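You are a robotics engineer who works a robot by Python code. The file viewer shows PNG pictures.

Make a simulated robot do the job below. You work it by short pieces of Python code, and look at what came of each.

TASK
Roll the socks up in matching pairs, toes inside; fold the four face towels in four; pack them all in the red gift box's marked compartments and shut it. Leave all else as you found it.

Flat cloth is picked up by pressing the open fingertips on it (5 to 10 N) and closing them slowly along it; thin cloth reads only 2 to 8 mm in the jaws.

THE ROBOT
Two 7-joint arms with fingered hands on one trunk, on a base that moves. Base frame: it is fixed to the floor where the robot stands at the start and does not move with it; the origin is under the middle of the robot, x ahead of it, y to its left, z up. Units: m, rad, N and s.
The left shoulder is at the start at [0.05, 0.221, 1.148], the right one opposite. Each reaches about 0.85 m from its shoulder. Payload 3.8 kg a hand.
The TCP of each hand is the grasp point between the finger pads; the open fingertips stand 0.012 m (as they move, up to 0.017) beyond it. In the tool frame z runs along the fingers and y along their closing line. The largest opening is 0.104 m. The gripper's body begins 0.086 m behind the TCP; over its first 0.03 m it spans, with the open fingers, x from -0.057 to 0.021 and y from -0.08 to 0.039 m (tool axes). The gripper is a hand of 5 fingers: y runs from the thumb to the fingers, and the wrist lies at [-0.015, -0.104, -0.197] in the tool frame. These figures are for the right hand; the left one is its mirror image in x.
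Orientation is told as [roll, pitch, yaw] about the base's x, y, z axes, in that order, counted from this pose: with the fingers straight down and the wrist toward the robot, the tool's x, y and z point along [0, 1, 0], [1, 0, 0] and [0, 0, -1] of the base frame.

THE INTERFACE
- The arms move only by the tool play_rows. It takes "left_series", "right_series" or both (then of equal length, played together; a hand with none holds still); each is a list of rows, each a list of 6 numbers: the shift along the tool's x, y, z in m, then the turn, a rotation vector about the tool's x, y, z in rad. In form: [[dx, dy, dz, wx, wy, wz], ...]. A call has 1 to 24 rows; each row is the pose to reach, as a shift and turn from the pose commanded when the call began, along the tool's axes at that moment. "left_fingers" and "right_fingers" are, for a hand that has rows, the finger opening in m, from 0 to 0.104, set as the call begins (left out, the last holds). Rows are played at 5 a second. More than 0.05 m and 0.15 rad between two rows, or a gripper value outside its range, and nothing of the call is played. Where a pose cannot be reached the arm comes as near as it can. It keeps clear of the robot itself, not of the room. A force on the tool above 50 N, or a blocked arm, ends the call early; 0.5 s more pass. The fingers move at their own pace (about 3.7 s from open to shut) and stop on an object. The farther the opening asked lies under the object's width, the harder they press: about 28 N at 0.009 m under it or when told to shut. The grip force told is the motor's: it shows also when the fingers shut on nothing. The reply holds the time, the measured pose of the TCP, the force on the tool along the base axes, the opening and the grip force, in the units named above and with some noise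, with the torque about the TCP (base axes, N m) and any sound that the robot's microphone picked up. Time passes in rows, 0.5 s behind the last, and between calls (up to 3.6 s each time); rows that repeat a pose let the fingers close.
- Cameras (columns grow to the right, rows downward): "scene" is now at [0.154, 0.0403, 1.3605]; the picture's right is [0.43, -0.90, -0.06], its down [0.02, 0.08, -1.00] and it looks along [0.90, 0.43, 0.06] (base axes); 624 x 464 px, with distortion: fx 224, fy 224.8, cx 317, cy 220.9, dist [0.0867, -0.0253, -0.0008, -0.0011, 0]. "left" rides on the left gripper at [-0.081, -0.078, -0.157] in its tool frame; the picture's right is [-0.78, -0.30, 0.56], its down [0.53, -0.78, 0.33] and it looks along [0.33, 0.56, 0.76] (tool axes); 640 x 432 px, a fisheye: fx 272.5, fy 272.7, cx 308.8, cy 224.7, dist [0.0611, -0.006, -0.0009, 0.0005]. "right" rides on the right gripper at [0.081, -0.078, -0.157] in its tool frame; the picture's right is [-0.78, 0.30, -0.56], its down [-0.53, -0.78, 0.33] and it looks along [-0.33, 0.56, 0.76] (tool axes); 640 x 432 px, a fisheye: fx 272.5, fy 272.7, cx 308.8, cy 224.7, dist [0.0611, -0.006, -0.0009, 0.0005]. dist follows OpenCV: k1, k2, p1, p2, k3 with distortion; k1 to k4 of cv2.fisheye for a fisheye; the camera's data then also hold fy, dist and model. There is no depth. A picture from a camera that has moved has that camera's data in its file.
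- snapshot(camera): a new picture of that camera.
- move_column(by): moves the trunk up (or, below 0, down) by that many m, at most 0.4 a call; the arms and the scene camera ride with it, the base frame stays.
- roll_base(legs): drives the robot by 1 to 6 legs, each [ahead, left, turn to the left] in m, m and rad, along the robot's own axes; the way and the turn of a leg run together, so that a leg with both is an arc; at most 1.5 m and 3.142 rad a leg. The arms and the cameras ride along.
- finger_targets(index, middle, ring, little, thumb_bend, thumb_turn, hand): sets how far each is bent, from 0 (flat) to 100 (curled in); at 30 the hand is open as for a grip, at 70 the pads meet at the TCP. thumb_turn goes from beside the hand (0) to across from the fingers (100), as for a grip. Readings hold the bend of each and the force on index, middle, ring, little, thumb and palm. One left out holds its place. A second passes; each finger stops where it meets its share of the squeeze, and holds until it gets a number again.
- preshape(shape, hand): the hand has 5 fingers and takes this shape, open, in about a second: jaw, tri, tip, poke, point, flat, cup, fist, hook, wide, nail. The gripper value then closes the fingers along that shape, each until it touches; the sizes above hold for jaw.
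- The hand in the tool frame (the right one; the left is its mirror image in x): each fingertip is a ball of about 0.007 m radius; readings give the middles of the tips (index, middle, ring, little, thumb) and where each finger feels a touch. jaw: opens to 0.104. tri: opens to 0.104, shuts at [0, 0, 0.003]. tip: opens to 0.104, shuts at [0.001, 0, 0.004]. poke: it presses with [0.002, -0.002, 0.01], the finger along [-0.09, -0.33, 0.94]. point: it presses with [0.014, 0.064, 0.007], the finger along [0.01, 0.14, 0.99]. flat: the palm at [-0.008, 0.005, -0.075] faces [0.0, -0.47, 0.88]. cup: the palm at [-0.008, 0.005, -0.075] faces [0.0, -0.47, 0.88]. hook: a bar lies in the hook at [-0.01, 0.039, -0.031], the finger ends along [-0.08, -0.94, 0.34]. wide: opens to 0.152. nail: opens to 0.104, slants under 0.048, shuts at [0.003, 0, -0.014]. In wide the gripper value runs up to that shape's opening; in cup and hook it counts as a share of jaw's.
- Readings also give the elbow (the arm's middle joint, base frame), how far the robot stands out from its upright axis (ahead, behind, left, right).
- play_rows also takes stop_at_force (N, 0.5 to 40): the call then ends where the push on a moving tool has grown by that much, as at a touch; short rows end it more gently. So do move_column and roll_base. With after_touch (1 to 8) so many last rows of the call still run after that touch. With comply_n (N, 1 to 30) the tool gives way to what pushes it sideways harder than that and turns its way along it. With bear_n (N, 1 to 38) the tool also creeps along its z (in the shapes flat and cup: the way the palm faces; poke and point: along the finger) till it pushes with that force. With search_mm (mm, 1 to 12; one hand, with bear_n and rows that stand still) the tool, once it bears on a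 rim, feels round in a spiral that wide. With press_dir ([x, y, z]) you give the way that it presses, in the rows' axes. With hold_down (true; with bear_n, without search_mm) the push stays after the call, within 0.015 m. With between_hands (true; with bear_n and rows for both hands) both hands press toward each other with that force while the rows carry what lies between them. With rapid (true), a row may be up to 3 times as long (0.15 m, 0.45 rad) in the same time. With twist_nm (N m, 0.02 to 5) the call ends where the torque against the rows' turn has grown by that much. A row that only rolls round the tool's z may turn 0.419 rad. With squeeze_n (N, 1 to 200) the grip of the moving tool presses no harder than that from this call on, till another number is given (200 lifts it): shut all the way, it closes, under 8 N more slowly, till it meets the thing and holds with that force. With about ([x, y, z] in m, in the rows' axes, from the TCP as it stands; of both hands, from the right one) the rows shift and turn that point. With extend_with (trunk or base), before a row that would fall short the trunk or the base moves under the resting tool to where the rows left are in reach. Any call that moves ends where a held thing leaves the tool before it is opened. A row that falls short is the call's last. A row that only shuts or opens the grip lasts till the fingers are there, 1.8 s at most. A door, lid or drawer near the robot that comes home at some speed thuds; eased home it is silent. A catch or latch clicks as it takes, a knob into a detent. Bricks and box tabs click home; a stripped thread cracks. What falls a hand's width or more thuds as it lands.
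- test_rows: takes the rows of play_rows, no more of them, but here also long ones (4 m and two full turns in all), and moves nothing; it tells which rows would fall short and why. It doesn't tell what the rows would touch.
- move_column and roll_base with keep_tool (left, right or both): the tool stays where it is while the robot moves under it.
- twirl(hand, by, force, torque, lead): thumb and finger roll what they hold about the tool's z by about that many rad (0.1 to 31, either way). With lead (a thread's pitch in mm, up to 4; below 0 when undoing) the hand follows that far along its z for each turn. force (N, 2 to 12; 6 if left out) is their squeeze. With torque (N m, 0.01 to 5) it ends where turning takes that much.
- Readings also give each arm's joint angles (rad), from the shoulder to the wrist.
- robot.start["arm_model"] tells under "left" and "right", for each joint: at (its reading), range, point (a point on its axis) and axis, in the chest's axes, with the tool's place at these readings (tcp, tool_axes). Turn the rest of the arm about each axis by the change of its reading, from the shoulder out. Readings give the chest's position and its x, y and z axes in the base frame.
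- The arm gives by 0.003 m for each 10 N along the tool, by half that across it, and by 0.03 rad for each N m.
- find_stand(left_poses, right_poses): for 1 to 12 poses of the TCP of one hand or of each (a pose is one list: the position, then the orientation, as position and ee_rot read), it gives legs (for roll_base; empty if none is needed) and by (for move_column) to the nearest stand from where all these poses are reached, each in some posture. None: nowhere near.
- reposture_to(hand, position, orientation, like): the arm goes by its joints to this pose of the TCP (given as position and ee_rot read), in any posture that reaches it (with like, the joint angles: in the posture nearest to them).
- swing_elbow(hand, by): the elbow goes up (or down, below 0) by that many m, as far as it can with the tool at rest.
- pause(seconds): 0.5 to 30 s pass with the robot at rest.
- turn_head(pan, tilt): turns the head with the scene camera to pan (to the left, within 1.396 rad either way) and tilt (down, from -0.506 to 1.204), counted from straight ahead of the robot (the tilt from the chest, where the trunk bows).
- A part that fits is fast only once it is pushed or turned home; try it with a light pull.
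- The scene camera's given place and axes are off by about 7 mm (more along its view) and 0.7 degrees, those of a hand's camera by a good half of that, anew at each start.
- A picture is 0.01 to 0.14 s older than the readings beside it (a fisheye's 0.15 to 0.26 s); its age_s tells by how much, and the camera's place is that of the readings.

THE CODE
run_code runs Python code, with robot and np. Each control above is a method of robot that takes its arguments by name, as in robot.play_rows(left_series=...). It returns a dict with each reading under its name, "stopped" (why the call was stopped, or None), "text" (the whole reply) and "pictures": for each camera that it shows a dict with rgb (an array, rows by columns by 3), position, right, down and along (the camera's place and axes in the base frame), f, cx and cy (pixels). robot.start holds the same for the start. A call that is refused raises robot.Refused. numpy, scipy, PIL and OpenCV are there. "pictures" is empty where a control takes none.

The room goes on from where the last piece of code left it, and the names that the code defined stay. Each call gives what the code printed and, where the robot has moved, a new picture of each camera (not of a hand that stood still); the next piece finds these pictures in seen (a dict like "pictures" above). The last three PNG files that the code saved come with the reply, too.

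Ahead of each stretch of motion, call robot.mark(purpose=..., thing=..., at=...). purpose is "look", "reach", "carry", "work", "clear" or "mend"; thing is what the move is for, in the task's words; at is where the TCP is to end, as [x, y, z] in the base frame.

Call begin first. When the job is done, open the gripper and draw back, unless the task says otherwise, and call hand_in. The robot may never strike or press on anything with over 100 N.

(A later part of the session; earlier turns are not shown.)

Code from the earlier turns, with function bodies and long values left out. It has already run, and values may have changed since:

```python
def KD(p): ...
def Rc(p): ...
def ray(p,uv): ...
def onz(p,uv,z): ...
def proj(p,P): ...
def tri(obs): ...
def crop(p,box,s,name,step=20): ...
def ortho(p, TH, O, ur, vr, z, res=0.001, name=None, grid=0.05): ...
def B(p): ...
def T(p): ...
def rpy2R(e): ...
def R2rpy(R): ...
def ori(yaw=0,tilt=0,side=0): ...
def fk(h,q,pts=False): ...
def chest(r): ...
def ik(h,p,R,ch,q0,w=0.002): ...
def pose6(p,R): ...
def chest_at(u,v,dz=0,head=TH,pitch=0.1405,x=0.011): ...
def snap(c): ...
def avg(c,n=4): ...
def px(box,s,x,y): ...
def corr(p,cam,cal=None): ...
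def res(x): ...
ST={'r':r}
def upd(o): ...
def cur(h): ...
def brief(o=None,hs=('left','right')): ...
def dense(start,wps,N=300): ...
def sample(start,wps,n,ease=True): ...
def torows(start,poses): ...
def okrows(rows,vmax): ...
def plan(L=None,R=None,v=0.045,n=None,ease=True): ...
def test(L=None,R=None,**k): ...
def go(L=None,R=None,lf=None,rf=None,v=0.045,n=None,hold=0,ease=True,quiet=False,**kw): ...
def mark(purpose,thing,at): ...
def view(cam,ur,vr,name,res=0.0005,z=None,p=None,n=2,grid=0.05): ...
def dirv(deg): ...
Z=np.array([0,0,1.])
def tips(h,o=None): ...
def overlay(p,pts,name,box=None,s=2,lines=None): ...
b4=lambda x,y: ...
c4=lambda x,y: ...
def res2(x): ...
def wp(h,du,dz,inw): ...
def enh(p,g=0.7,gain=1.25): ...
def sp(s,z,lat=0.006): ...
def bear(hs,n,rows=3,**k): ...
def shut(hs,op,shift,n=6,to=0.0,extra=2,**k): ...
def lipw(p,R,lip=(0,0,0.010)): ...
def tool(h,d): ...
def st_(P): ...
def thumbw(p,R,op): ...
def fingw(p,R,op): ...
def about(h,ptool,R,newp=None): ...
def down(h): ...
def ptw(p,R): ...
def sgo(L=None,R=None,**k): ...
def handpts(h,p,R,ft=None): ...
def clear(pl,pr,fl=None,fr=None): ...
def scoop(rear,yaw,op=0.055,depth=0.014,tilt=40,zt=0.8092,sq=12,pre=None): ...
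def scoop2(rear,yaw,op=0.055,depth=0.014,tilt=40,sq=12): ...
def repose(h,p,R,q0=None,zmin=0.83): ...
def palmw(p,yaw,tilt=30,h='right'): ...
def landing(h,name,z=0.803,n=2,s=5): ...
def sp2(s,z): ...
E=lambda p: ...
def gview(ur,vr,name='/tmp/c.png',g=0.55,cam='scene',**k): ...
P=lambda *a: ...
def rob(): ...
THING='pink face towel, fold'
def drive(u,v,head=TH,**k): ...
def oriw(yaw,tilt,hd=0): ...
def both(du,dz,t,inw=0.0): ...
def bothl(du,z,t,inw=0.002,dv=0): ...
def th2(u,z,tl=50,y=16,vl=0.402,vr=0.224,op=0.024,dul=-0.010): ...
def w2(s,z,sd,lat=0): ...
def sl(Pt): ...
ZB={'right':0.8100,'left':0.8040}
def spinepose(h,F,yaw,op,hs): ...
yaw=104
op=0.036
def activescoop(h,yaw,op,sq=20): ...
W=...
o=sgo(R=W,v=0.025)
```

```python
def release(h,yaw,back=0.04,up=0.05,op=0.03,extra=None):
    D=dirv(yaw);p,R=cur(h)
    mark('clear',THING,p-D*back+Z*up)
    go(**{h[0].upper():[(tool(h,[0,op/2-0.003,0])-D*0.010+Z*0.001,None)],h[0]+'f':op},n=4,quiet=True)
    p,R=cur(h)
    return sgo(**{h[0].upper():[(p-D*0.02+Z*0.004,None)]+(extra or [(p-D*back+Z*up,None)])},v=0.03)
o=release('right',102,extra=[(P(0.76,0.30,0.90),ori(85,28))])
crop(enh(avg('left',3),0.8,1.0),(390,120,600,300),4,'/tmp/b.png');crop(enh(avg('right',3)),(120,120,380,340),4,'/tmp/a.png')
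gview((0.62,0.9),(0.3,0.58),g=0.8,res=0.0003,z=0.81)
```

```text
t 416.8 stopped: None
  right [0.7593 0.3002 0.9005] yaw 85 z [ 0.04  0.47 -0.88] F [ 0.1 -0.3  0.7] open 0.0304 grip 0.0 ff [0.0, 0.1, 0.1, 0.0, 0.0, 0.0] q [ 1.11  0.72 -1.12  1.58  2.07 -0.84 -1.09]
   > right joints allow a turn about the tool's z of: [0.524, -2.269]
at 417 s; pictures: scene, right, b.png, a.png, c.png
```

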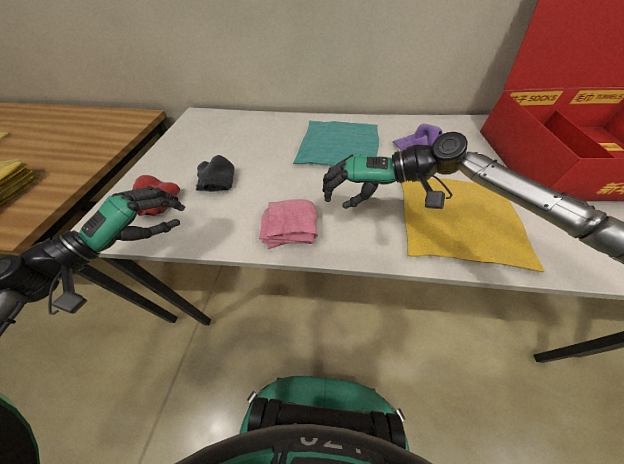

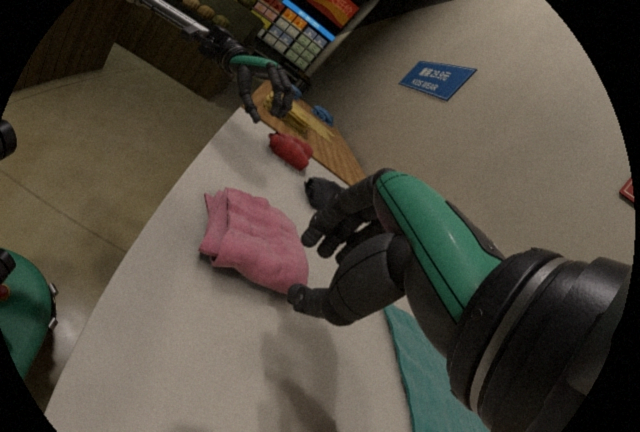

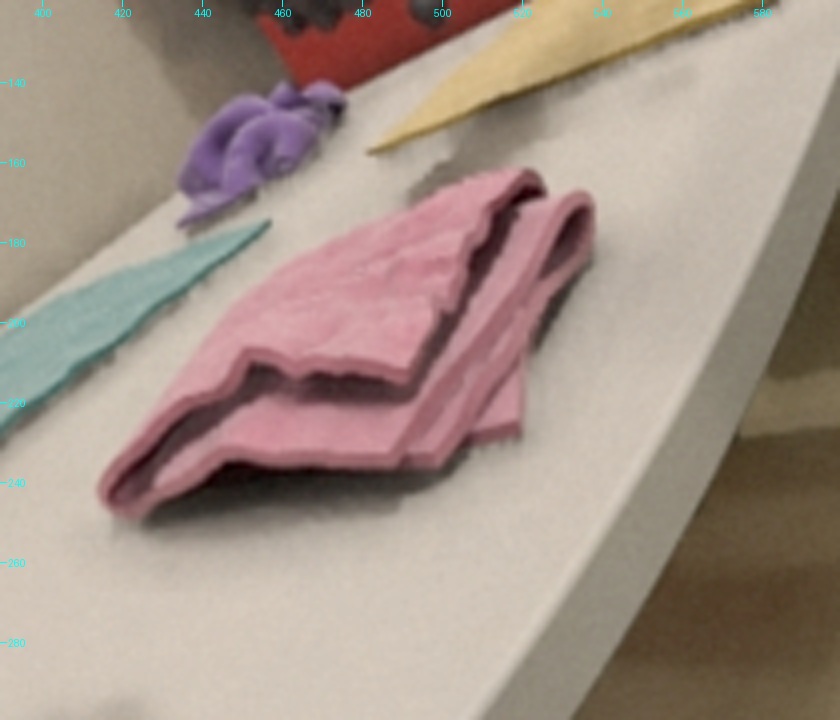

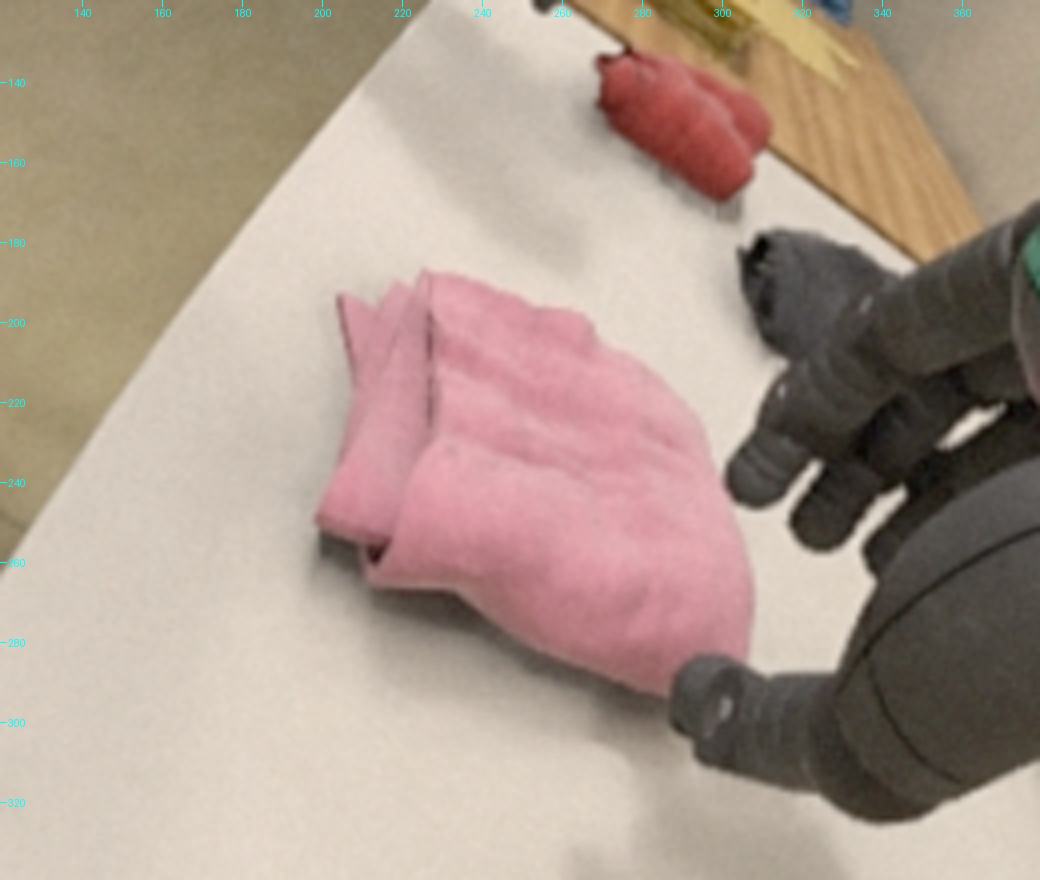

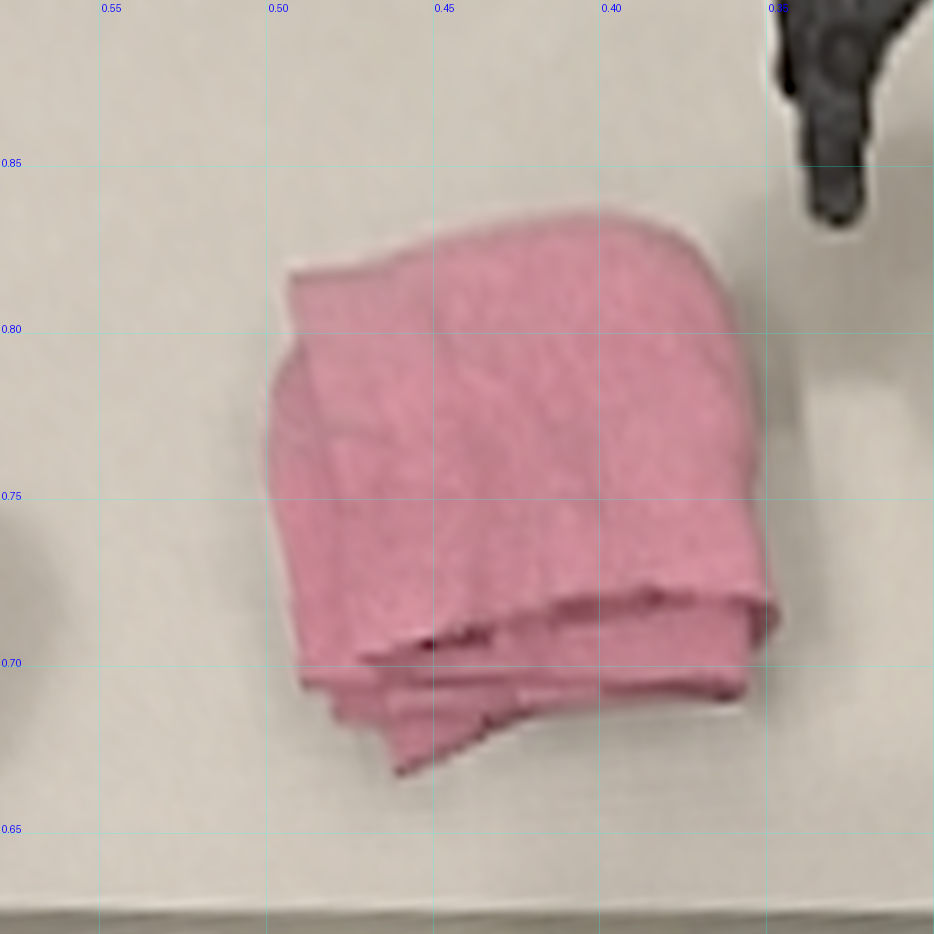

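```python
THING='yellow face towel, fold'
ch=chest(ST['r']);q=np.array(ST['r']['left_joint angles'])
tgtL=(P(0.815,0.41,0.885),oriw(-8,0));tgtR=(P(0.808,0.185,0.885),oriw(8,0))
for p_ in sample(cur('left'),[tgtL],10,False):
    q,e=ik('left',B(p_[0]),p_[1],ch,q);print(round(e,4),q.round(2))
print(ST['r']['left_elbow'],T(np.array(ST['r']['left_elbow'])))
print(test(L=[tgtL],R=[tgtR])['text'][:200])
```

```text
0.0 [-0.53  0.82  0.44  2.01 -0.78  0.5   1.67]
0.0 [-0.6   1.03  0.39  2.09 -0.79  0.25  1.81]
0.0 [-0.72  1.33  0.4   2.15 -0.68 -0.03  1.9 ]
0.0001 [-0.75  1.56  0.4   2.19 -0.31 -0.22  1.72]
0.0 [-0.77  1.8   0.42  2.2  -0.13 -0.38  1.77]
0.0 [-0.78  2.02  0.45  2.18  0.07 -0.48  1.81]
0.0 [-0.77  2.23  0.48  2.13  0.29 -0.52  1.84]
0.0 [-0.76  2.44  0.49  2.05  0.53 -0.52  1.83]
0.0 [-0.85  2.52  0.63  1.94  0.87 -0.59  1.59]
0.0 [-1.04  2.52  0.9   1.81  1.08 -0.78  1.33]
[-0.236, 0.7102, 0.961] [0.1954 0.7224 0.961 ]
12 rows: every row is in reach
left fingertips at the last pose, as now bent (base frame): [[0.473, 0.795, 0.881], [0.465, 0.81, 0.881], [0.46, 0.825, 0.885], [0.454, 0.84, 0.897], [0.435, 0.783, 0.882]]
right fingertips at the last pose, as now bent (base frame): [[0.584, 0.62, 0.881], [0.596, 0.607, 0.881], [0.606, 0.595, 0.885], [0.618, 0.586, 0.897], [0.555, 0.586, 0.882]]
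every row is in reach
left fingertips at the last pose, as now bent (base frame): [[0.473, 0.795, 0.881], [0.465, 0.81, 0.881], [0.46, 0.825, 0.885], [0.454, 0.84, 0.897], [0.435, 0.783, 0.882]]
right
at 417 s; pictures: scene
```

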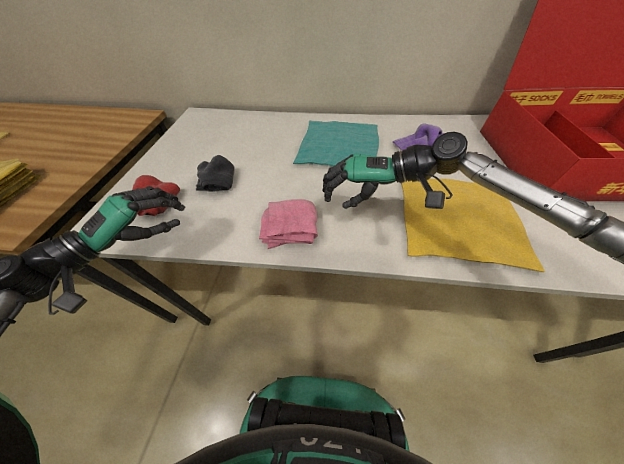

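```python
mark('reach',THING,P(0.808,-0.12,0.885))
o=sgo(R=[tgtR],rf=0.04,quiet=True)
o=repose('left',*tgtL,q0=np.array([1.1,0.8,-1.0,1.9,0.55,-1.15,0.8]))
o=drive(0.25,-0.005);brief(o)
view('right',(0.62,1.0),(-0.2,0.18),'/tmp/a.png',z=0.805,res=0.0004);view('left',(0.62,1.0),(-0.2,0.18),'/tmp/b.png',z=0.80,res=0.0004)
gview((0.62,1.0),(-0.2,0.18),g=0.8,res=0.0004)
```

```text
ik 0.0 [ 1.11  0.69 -1.04  1.82  0.68 -1.34  0.82] low 0.863 clear 0.03
t 423.6 stopped: None
  left [0.8147 0.4105 0.8845] yaw -8 z [-0.  0. -1.] F [ 0.   0.2 -0.1] open 0.0248 grip 0.0 ff [0.1, 0.0, 0.0, 0.1, 0.1, 0.0] q [ 1.08  0.67 -1.    1.81  0.67 -1.35  0.8 ]
robot [ 0.248 -0.003  0.588]
t 425.9 stopped: None
  left [0.8158 0.1066 0.8847] yaw -8 z [-0. -0. -1.] F [0.1 0.2 0. ] open 0.0248 grip 0.0 ff [0.0, 0.0, 0.0, 0.0, 0.0, 0.0] q [ 1.08  0.67 -1.    1.81  0.67 -1.35  0.8 ]
  right [ 0.809  -0.1179  0.8845] yaw 8 z [ 0.  0. -1.] F [ 0.4 -0.1  0.8] open 0.0392 grip 0.0 ff [0.1, 0.1, 0.0, 0.0, 0.0, 0.0] q [ 1.39  0.8  -1.38  1.85  0.82 -1.19  0.98]
at 426 s; pictures: scene, right, left, a.png, b.png, c.png
```

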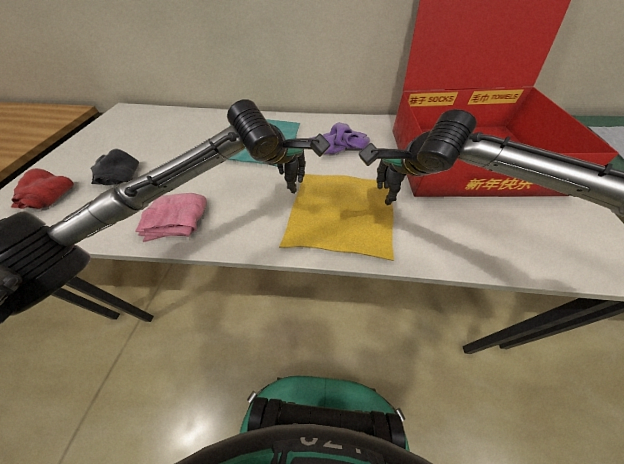

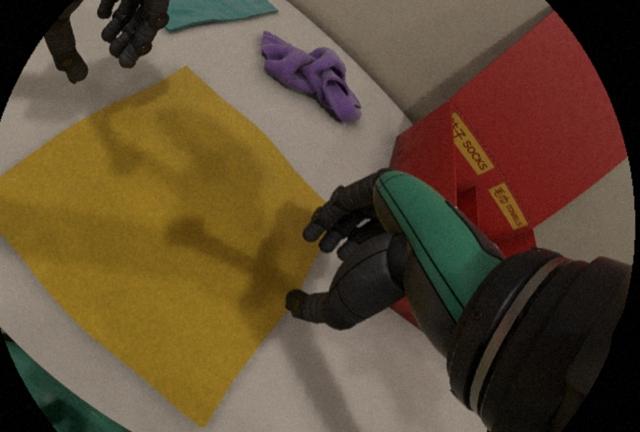

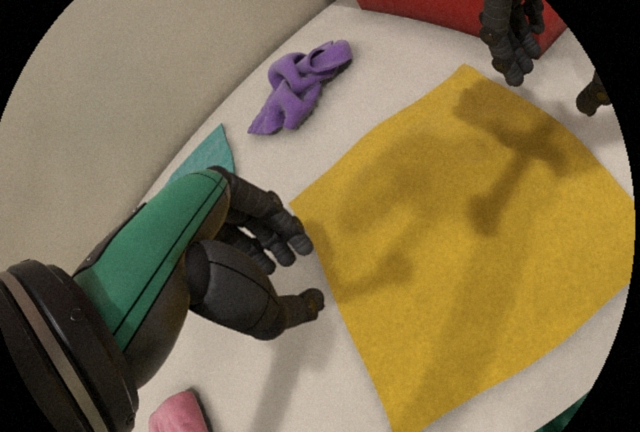

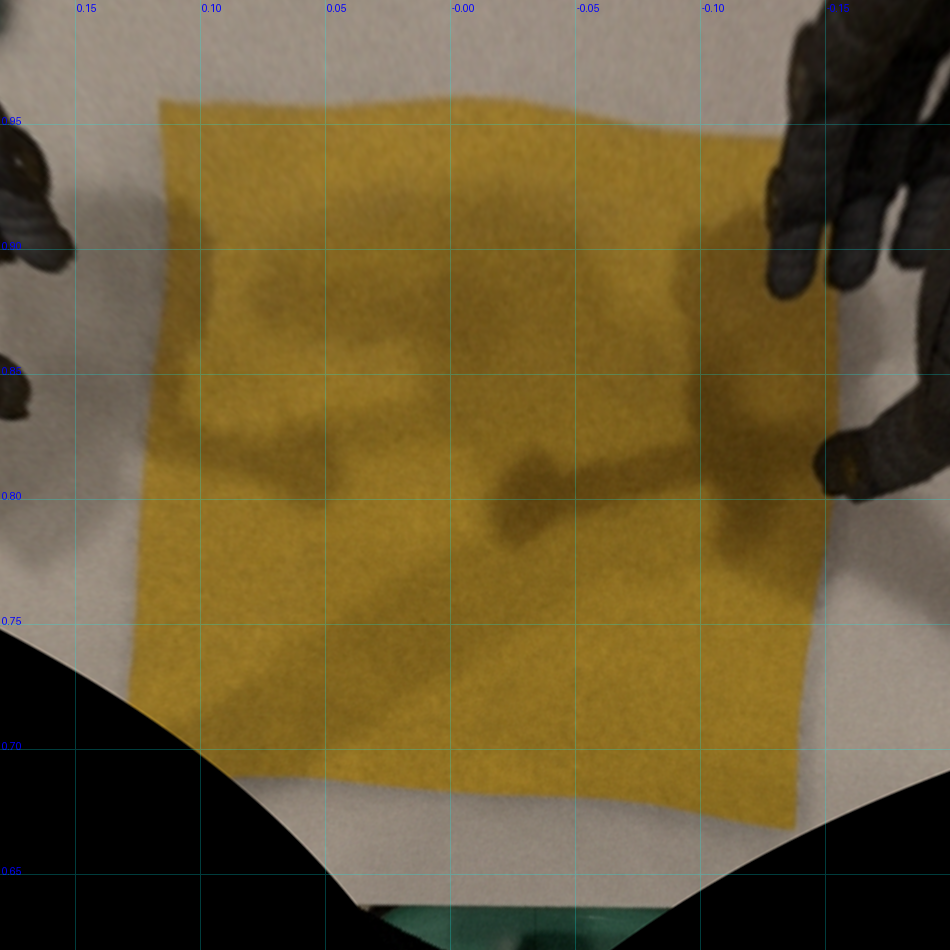

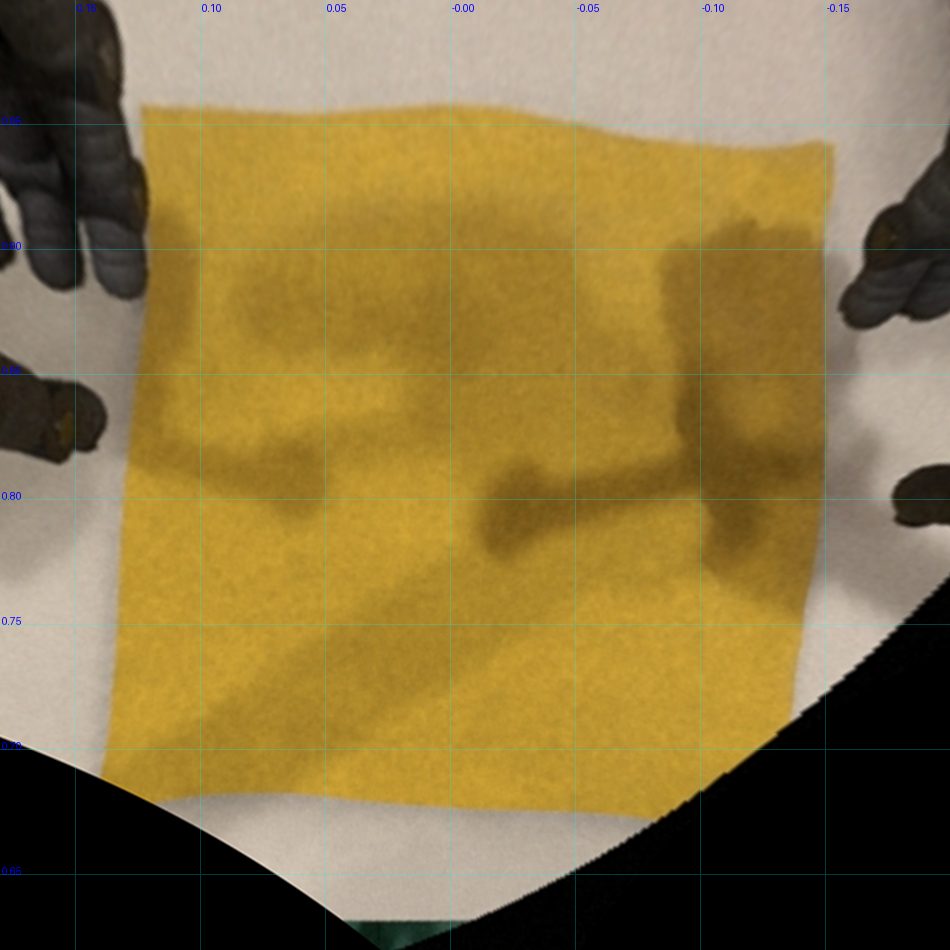

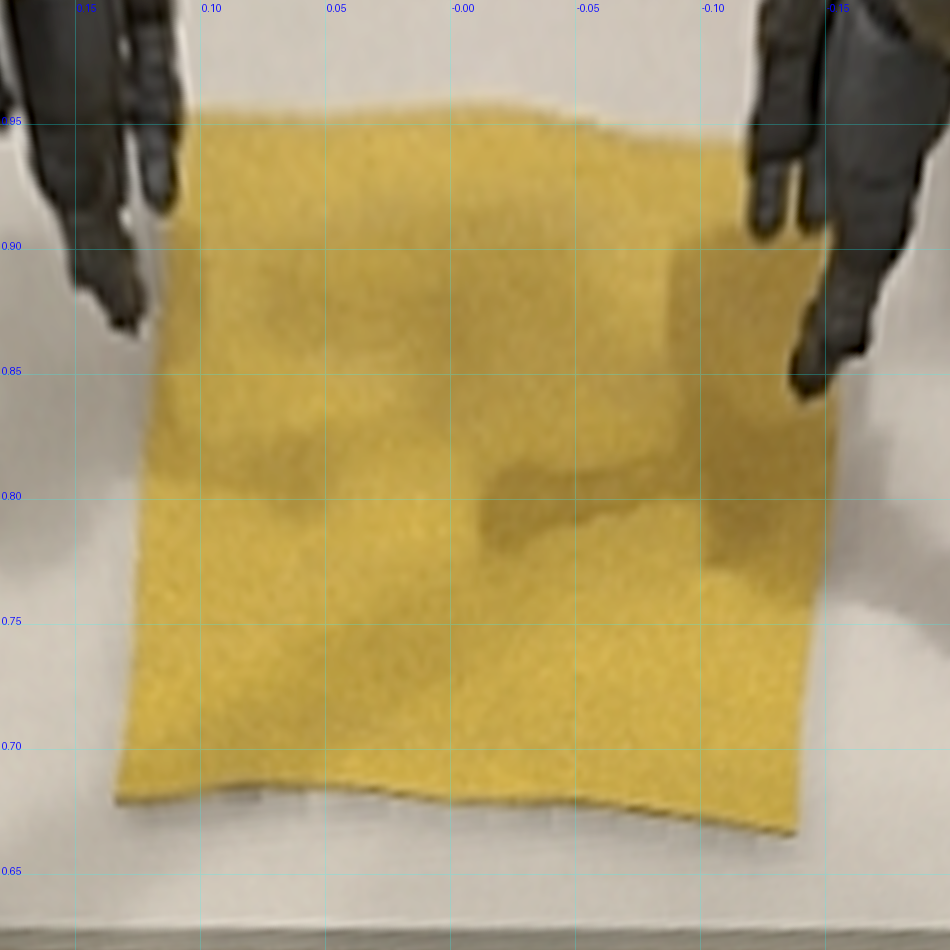

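```python
hd=-2.8
gR=P(0.808,-0.121,0);gL=P(0.8185,0.097,0)
def pinch2(gL,gR,hd,op=0.04,n=5,sq=14,yw=8):
    mark('reach',THING,gR+Z*0.817)
    o=sgo(R=[(gR+Z*0.84,oriw(yw,0,hd)),(gR+Z*0.8195,oriw(yw,0,hd))],L=[(gL+Z*0.835,oriw(-yw,0,hd)),(gL+Z*0.8135,oriw(-yw,0,hd))],lf=op,rf=op,v=0.018,quiet=True)
    mark('work',THING,gR+Z*0.817)
    o=bear(('left','right'),n,4);print(tips('left')[[0,1,4]].round(4),tips('right')[[0,1,4]].round(4))
    o=shut(('left','right'),op,0.0,n=n,extra=4,squeeze_n=sq);brief(o);return o
o=pinch2(gL,gR,hd)
gview((0.62,1.0),(-0.2,0.18),g=0.8,res=0.0005)
```

```text
[[0.8438 0.0861 0.8071]
 [0.8471 0.1018 0.8074]
 [0.7904 0.1013 0.8074]] [[ 0.8345 -0.1132  0.8122]
 [ 0.8365 -0.1308  0.8128]
 [ 0.7812 -0.1247  0.8141]]
t 433.8 stopped: None
  left [0.818  0.0948 0.814 ] yaw -11 z [ 0. -0. -1.] F [-0.4 -1.   5. ] open 0.0 grip 13.9 ff [0.0, 0.0, 0.0, 0.0, 0.0, 0.1] q [ 0.98  0.64 -1.05  1.72  0.57 -1.18  0.78]
  right [ 0.8082 -0.1216  0.818 ] yaw 6 z [ 0.  0. -1.] F [0.4 1.3 4.3] open 0.0 grip 14.0 ff [0.0, 0.0, 0.1, 0.1, 0.1, 0.0] q [ 1.27  0.77 -1.42  1.78  0.67 -1.11  1.07]
   > left joints allow a turn about the tool's z of: [2.094, -1.396]
   > right joints allow a turn about the tool's z of: [2.443, -2.443]
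at 434 s; pictures: scene, right, left, c.png
```

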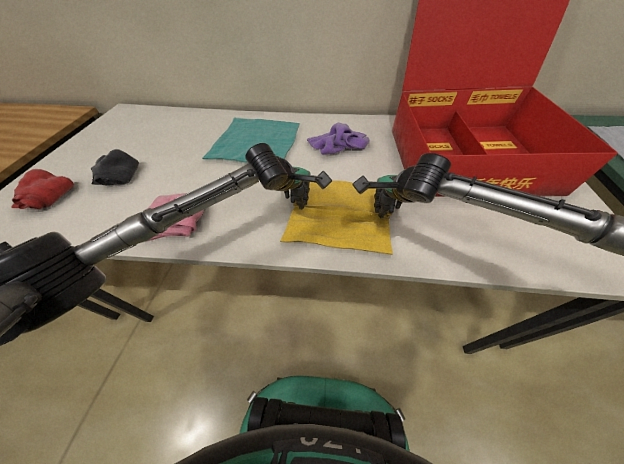

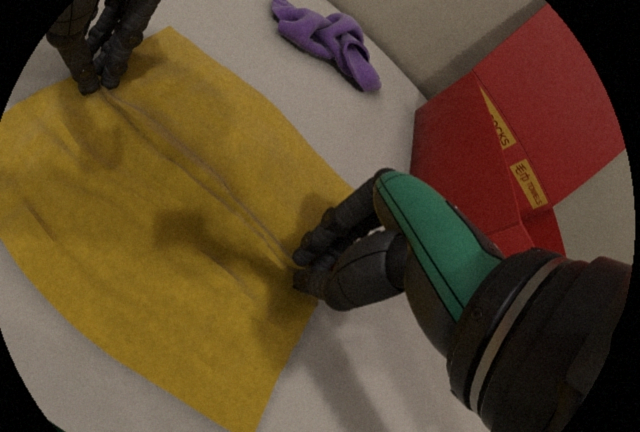

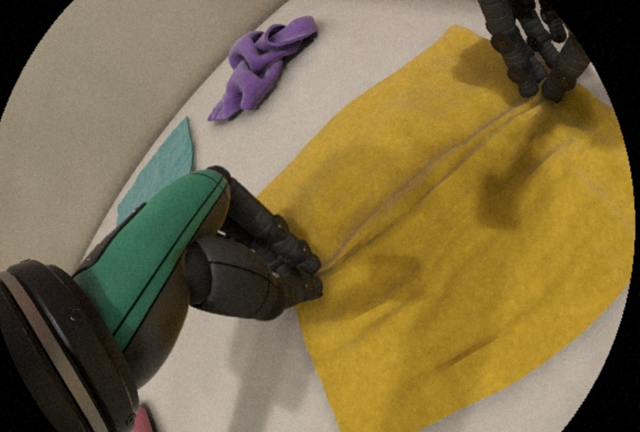

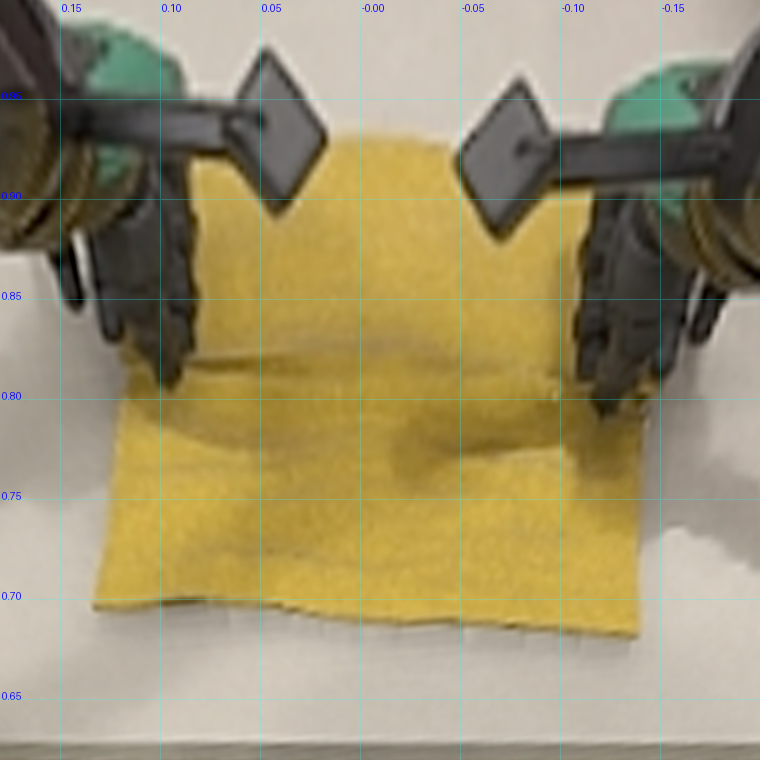

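```python
def two(c,z,t,hd,half,yw=8,dzl=-0.005):
    """c: middle between the two lips"""
    N=dirv(hd+90);c=P(c[0],c[1],z)
    return lipw(c+N*half+Z*dzl,oriw(-yw,t,hd)),lipw(c-N*half,oriw(yw,t,hd))
def go2(Ws,**k): return sgo(L=[w[0] for w in Ws],R=[w[1] for w in Ws],**k)
c=(cur('left')[0]+cur('right')[0])/2;half=np.linalg.norm((cur('left')[0]-cur('right')[0])[:2])/2-0.0015
Ws=[two(c,0.87,0,hd,half),two(c,0.955,4,hd,half)]
mark('work',THING,Ws[-1][1][0])
o=go2(Ws,v=0.03)
crop(enh(avg('scene',3),0.8,1.0),(240,110,440,270),5,'/tmp/c.png')
```

```text
t 435.8 stopped: None
  left [0.8184 0.0942 0.9569] yaw -11 z [ 0.07  0.   -1.  ] F [-0.2 -0.8 -0.3] open 0.0 grip 14.4 ff [0.1, 0.0, 0.0, 0.0, 0.1, 0.1] q [ 1.17  0.65 -0.94  1.87  0.71 -1.44  0.76]
  right [ 0.8078 -0.1206  0.9623] yaw 5 z [ 0.07 -0.   -1.  ] F [0.1 0.7 0.2] open 0.0 grip 14.2 ff [0.0, 0.0, 0.0, 0.0, 0.0, 0.0] q [ 1.47  0.81 -1.29  1.94  0.84 -1.34  1.02]
   > left joints allow a turn about the tool's z of: [2.443, -2.618]
   > right joints allow a turn about the tool's z of: [2.443, -3.316]
at 437 s; pictures: scene, right, left, c.png
```

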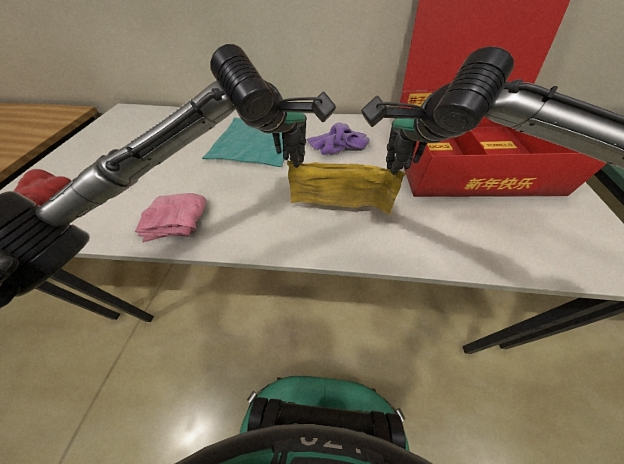

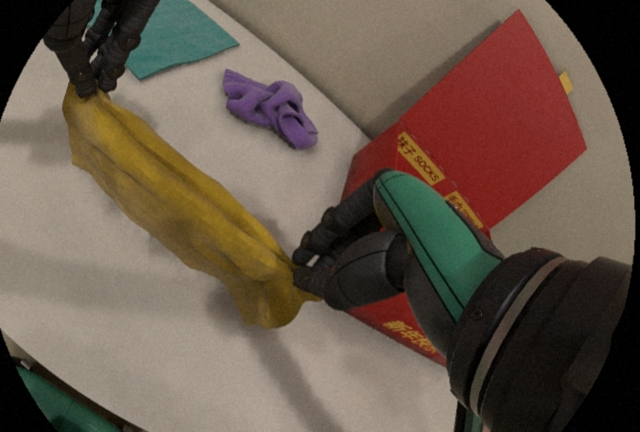

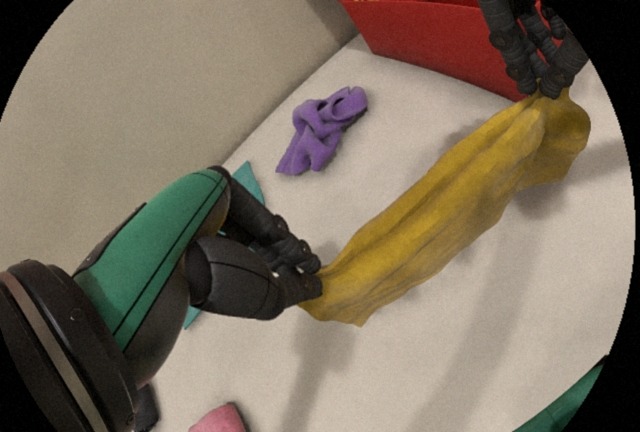

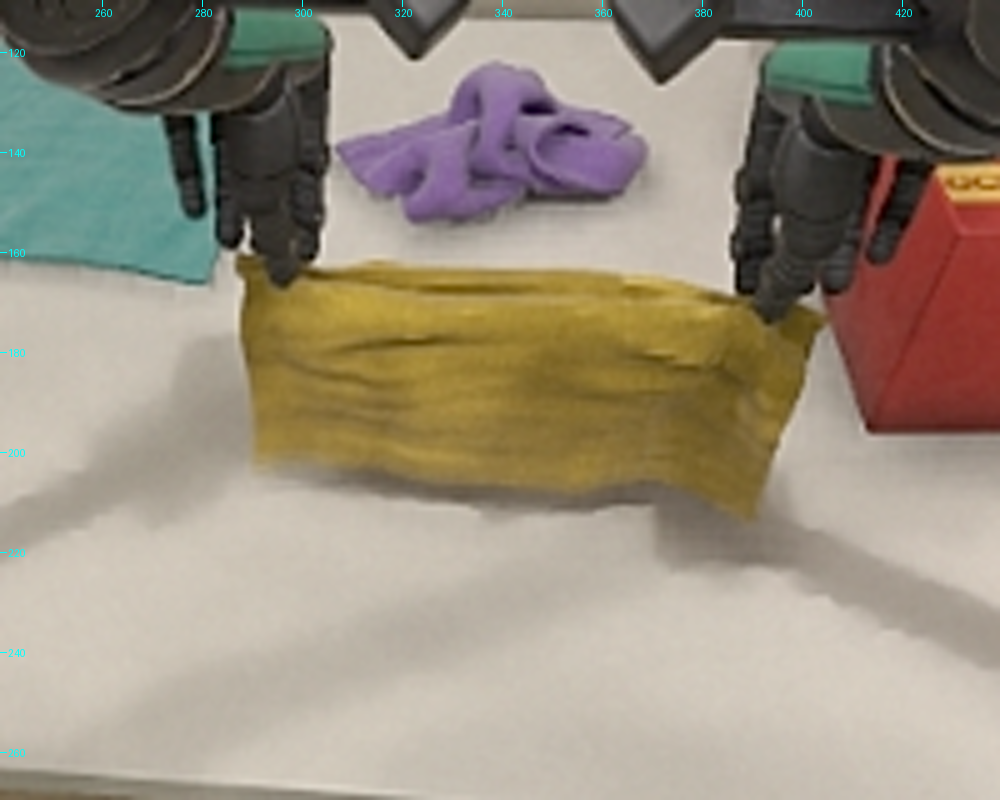

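```python
cc=lambda u:P(u,c[1],0)
Ws=[two(cc(0.842),0.945,24,-1.5,half),two(cc(0.842),0.92,44,0,half),two(cc(0.80),0.888,48,0,half),two(cc(0.762),0.85,50,0,half),two(cc(0.735),0.8185,50,0,half)]
mark('work',THING,Ws[-1][1][0])
o=go2(Ws,v=0.028)
crop(enh(avg('right',3)),(20,40,380,400),3,'/tmp/a.png')
gview((0.62,1.0),(-0.2,0.18),g=0.8,res=0.0005)
```

```text
t 442.0 stopped: None
  left [0.7271 0.0933 0.8196] yaw -13 z [ 0.77 -0.01 -0.64] F [-0.1 -0.  -0.1] open 0.0 grip 3.0 ff [0.0, 0.0, 0.0, 0.0, 0.0, 0.0] q [ 0.44  0.83 -1.2   2.09 -1.02 -1.09  1.61]
  right [ 0.7262 -0.1204  0.8246] yaw 13 z [ 0.76  0.   -0.64] F [-0.1  0.3  0.5] open 0.0 grip 14.1 ff [0.0, 0.0, 0.0, 0.0, 0.0, 0.0] q [ 0.84  0.94 -1.62  2.12 -0.91 -1.25  1.78]
   > left joints allow a turn about the tool's z of: [5.411, -2.443]
   > right joints allow a turn about the tool's z of: [2.967, -1.92]
at 442 s; pictures: scene, right, left, a.png, c.png
```

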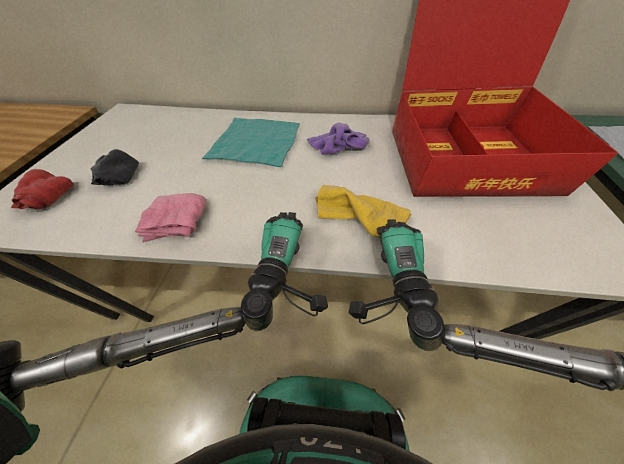

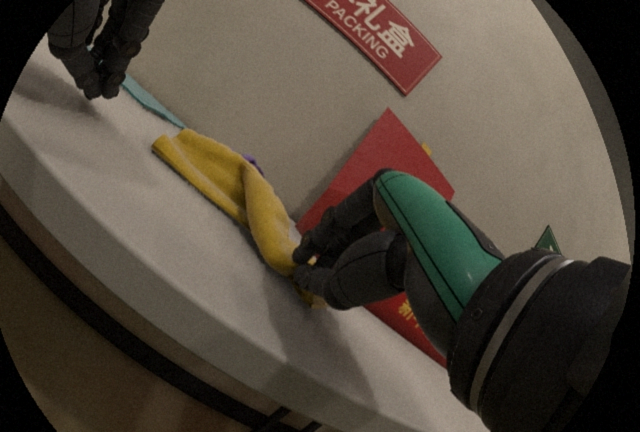

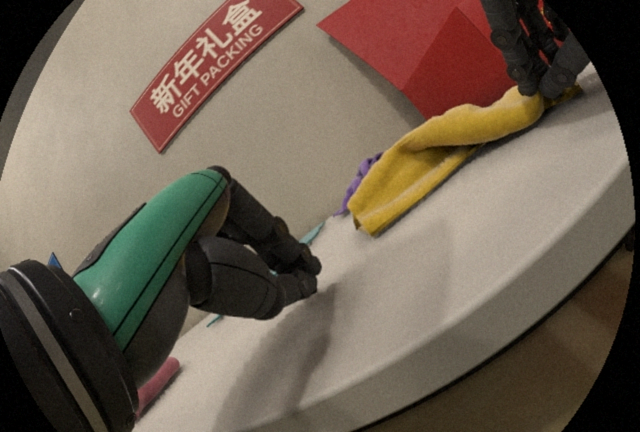

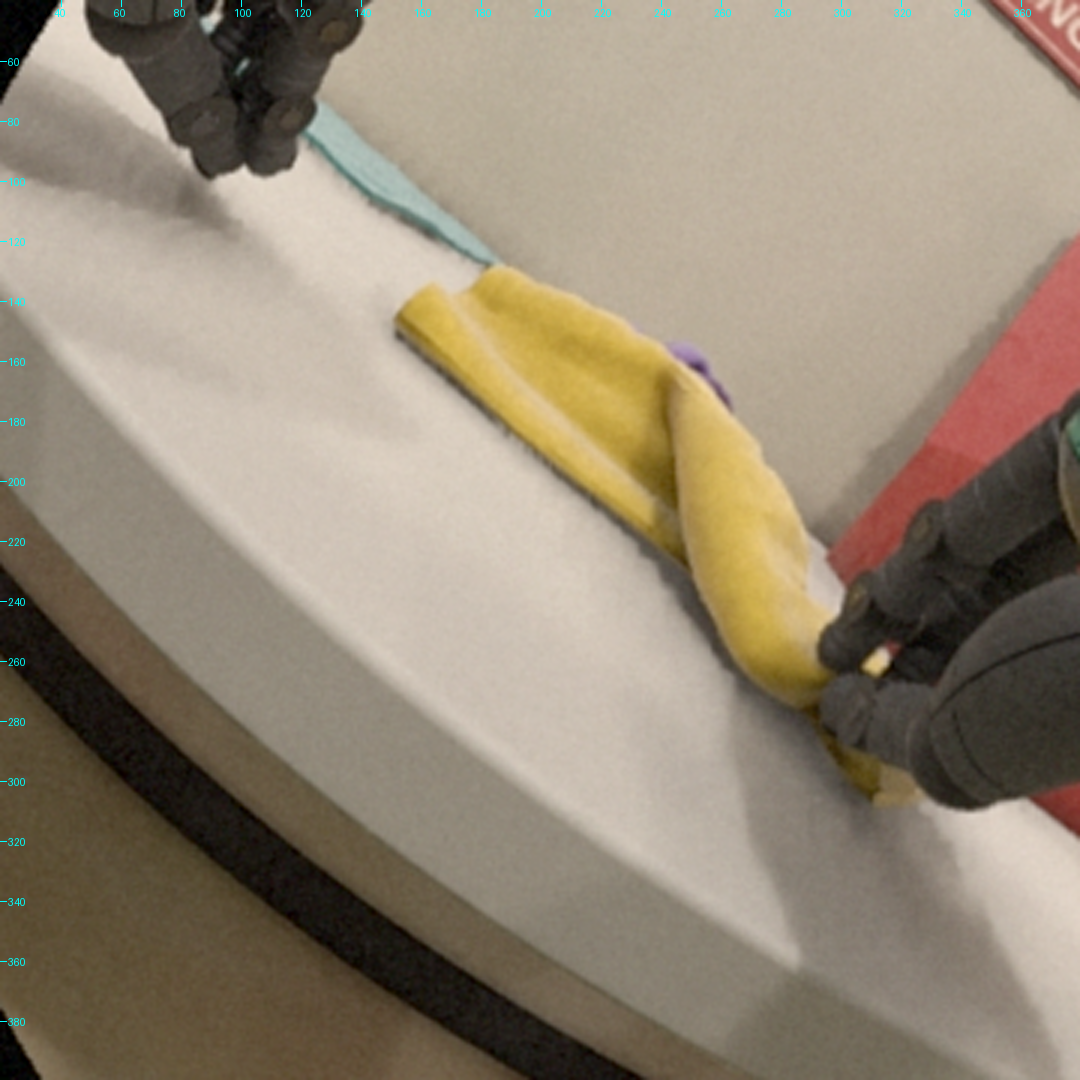

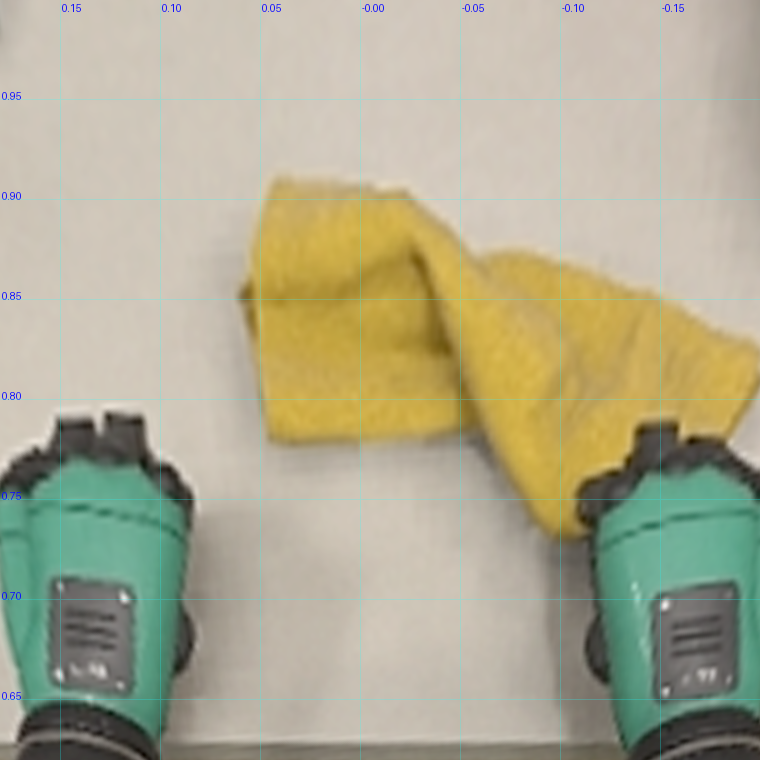

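```python
pR_=avg('right',5);pL_=avg('left',5);pS_=avg('scene',8)
crop(enh(pS_,0.9,1.0),(300,170,430,250),8,'/tmp/c.png');crop(enh(pL_,0.8,1.0),(330,70,600,250),4,'/tmp/b.png')
s_=corr(pS_,'scene');a=corr(pR_,'right');b=corr(pL_,'left')
for nm,u1,u2,c1,c2 in [('NL',(152,148),(372,235),a,b),('top left',(185,129),(349,203),a,b),('NL',(319,218),(372,235),s_,b),('top left',(324,185),(185,129),s_,a),('knee',(345,191),(244,163),s_,a)]:
    r_=tri([(c1,u1),(c2,u2)]);print(nm,T(r_[0]).round(3),r_[1])
```

```text
NL [0.811 0.049 0.795] [0.003, 0.003]
top left [0.863 0.051 0.828] [0.0021, 0.0021]
NL [0.779 0.044 0.799] [0.0019, 0.0019]
top left [0.869 0.044 0.833] [0.0088, 0.0088]
knee [ 0.84  -0.027  0.846] [0.0036, 0.0036]
at 442 s; pictures: c.png, b.png
```

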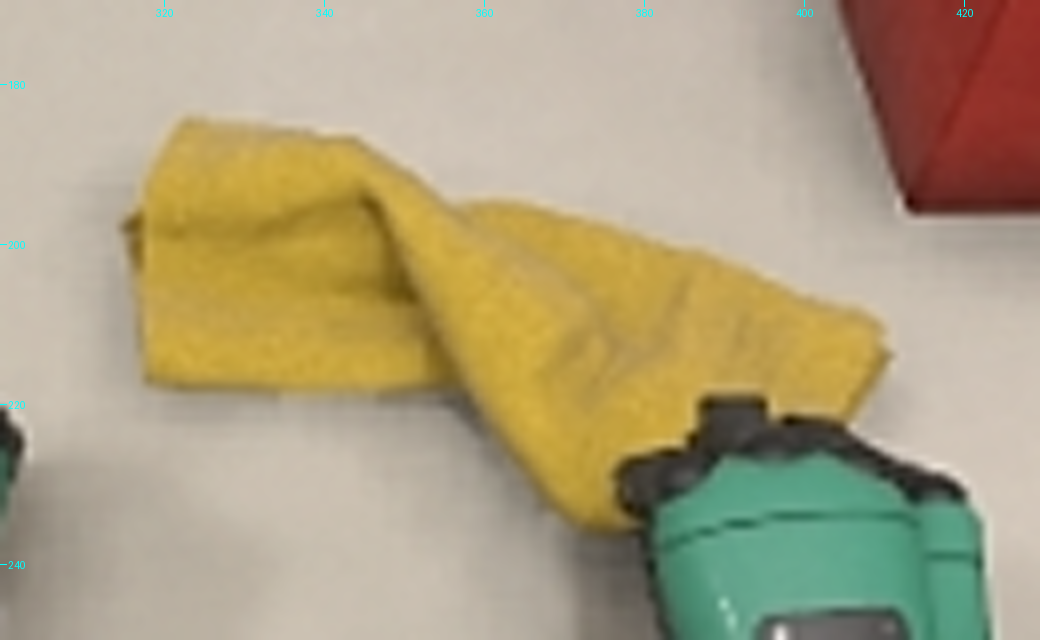

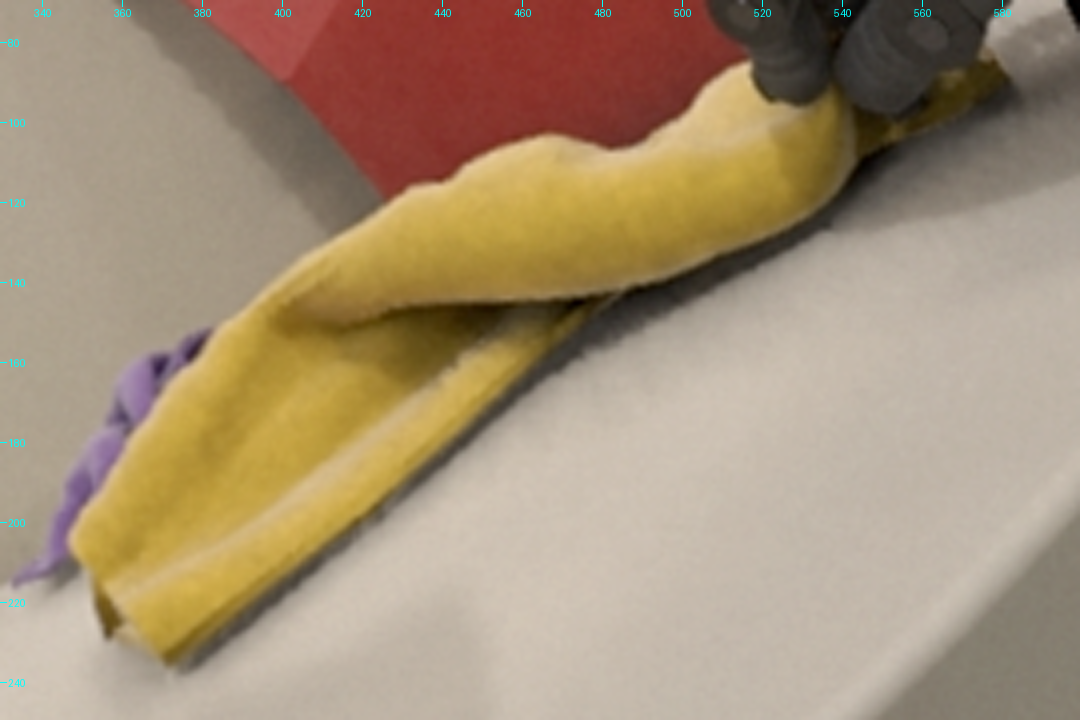

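```python
g=P(0.856,0.022,0)
WL=[(P(0.76,0.085,0.87),oriw(-12,30)),(g+Z*0.862,ori(-16,2))]
print([clear(p_,cur('right'))[0] for p_ in sample(cur('left'),WL,8,True)])
mark('mend',THING,g+Z*0.82)
o=sgo(L=WL,lf=0.05,v=0.035)
pL_=corr(avg('left',4),'left');t=tips('left');t2=t.copy();t2[:,2]=0.818
overlay(enh(pL_,0.8,1.0),np.vstack([t,t2]),'/tmp/a.png',(240,130,540,400),3.5)
crop(enh(avg('right',3),0.8,1.0),(100,40,320,260),4,'/tmp/b.png')
```

```text
[np.float64(0.021), np.float64(0.037), np.float64(0.07), np.float64(0.099), np.float64(0.108), np.float64(0.106), np.float64(0.114), np.float64(0.119)]
t 444.4 stopped: None
  left [0.8559 0.0225 0.8627] yaw -16 z [ 0.03 -0.01 -1.  ] F [-0.2  0.1  0.1] open 0.05 grip 0.1 ff [0.0, 0.0, 0.0, 0.0, 0.0, 0.0] q [ 1.1   0.4  -1.02  1.53  0.59 -1.24  0.66]
   > left joints allow a turn about the tool's z of: [1.571, -1.745]
at 444 s; pictures: scene, left, a.png, b.png
```

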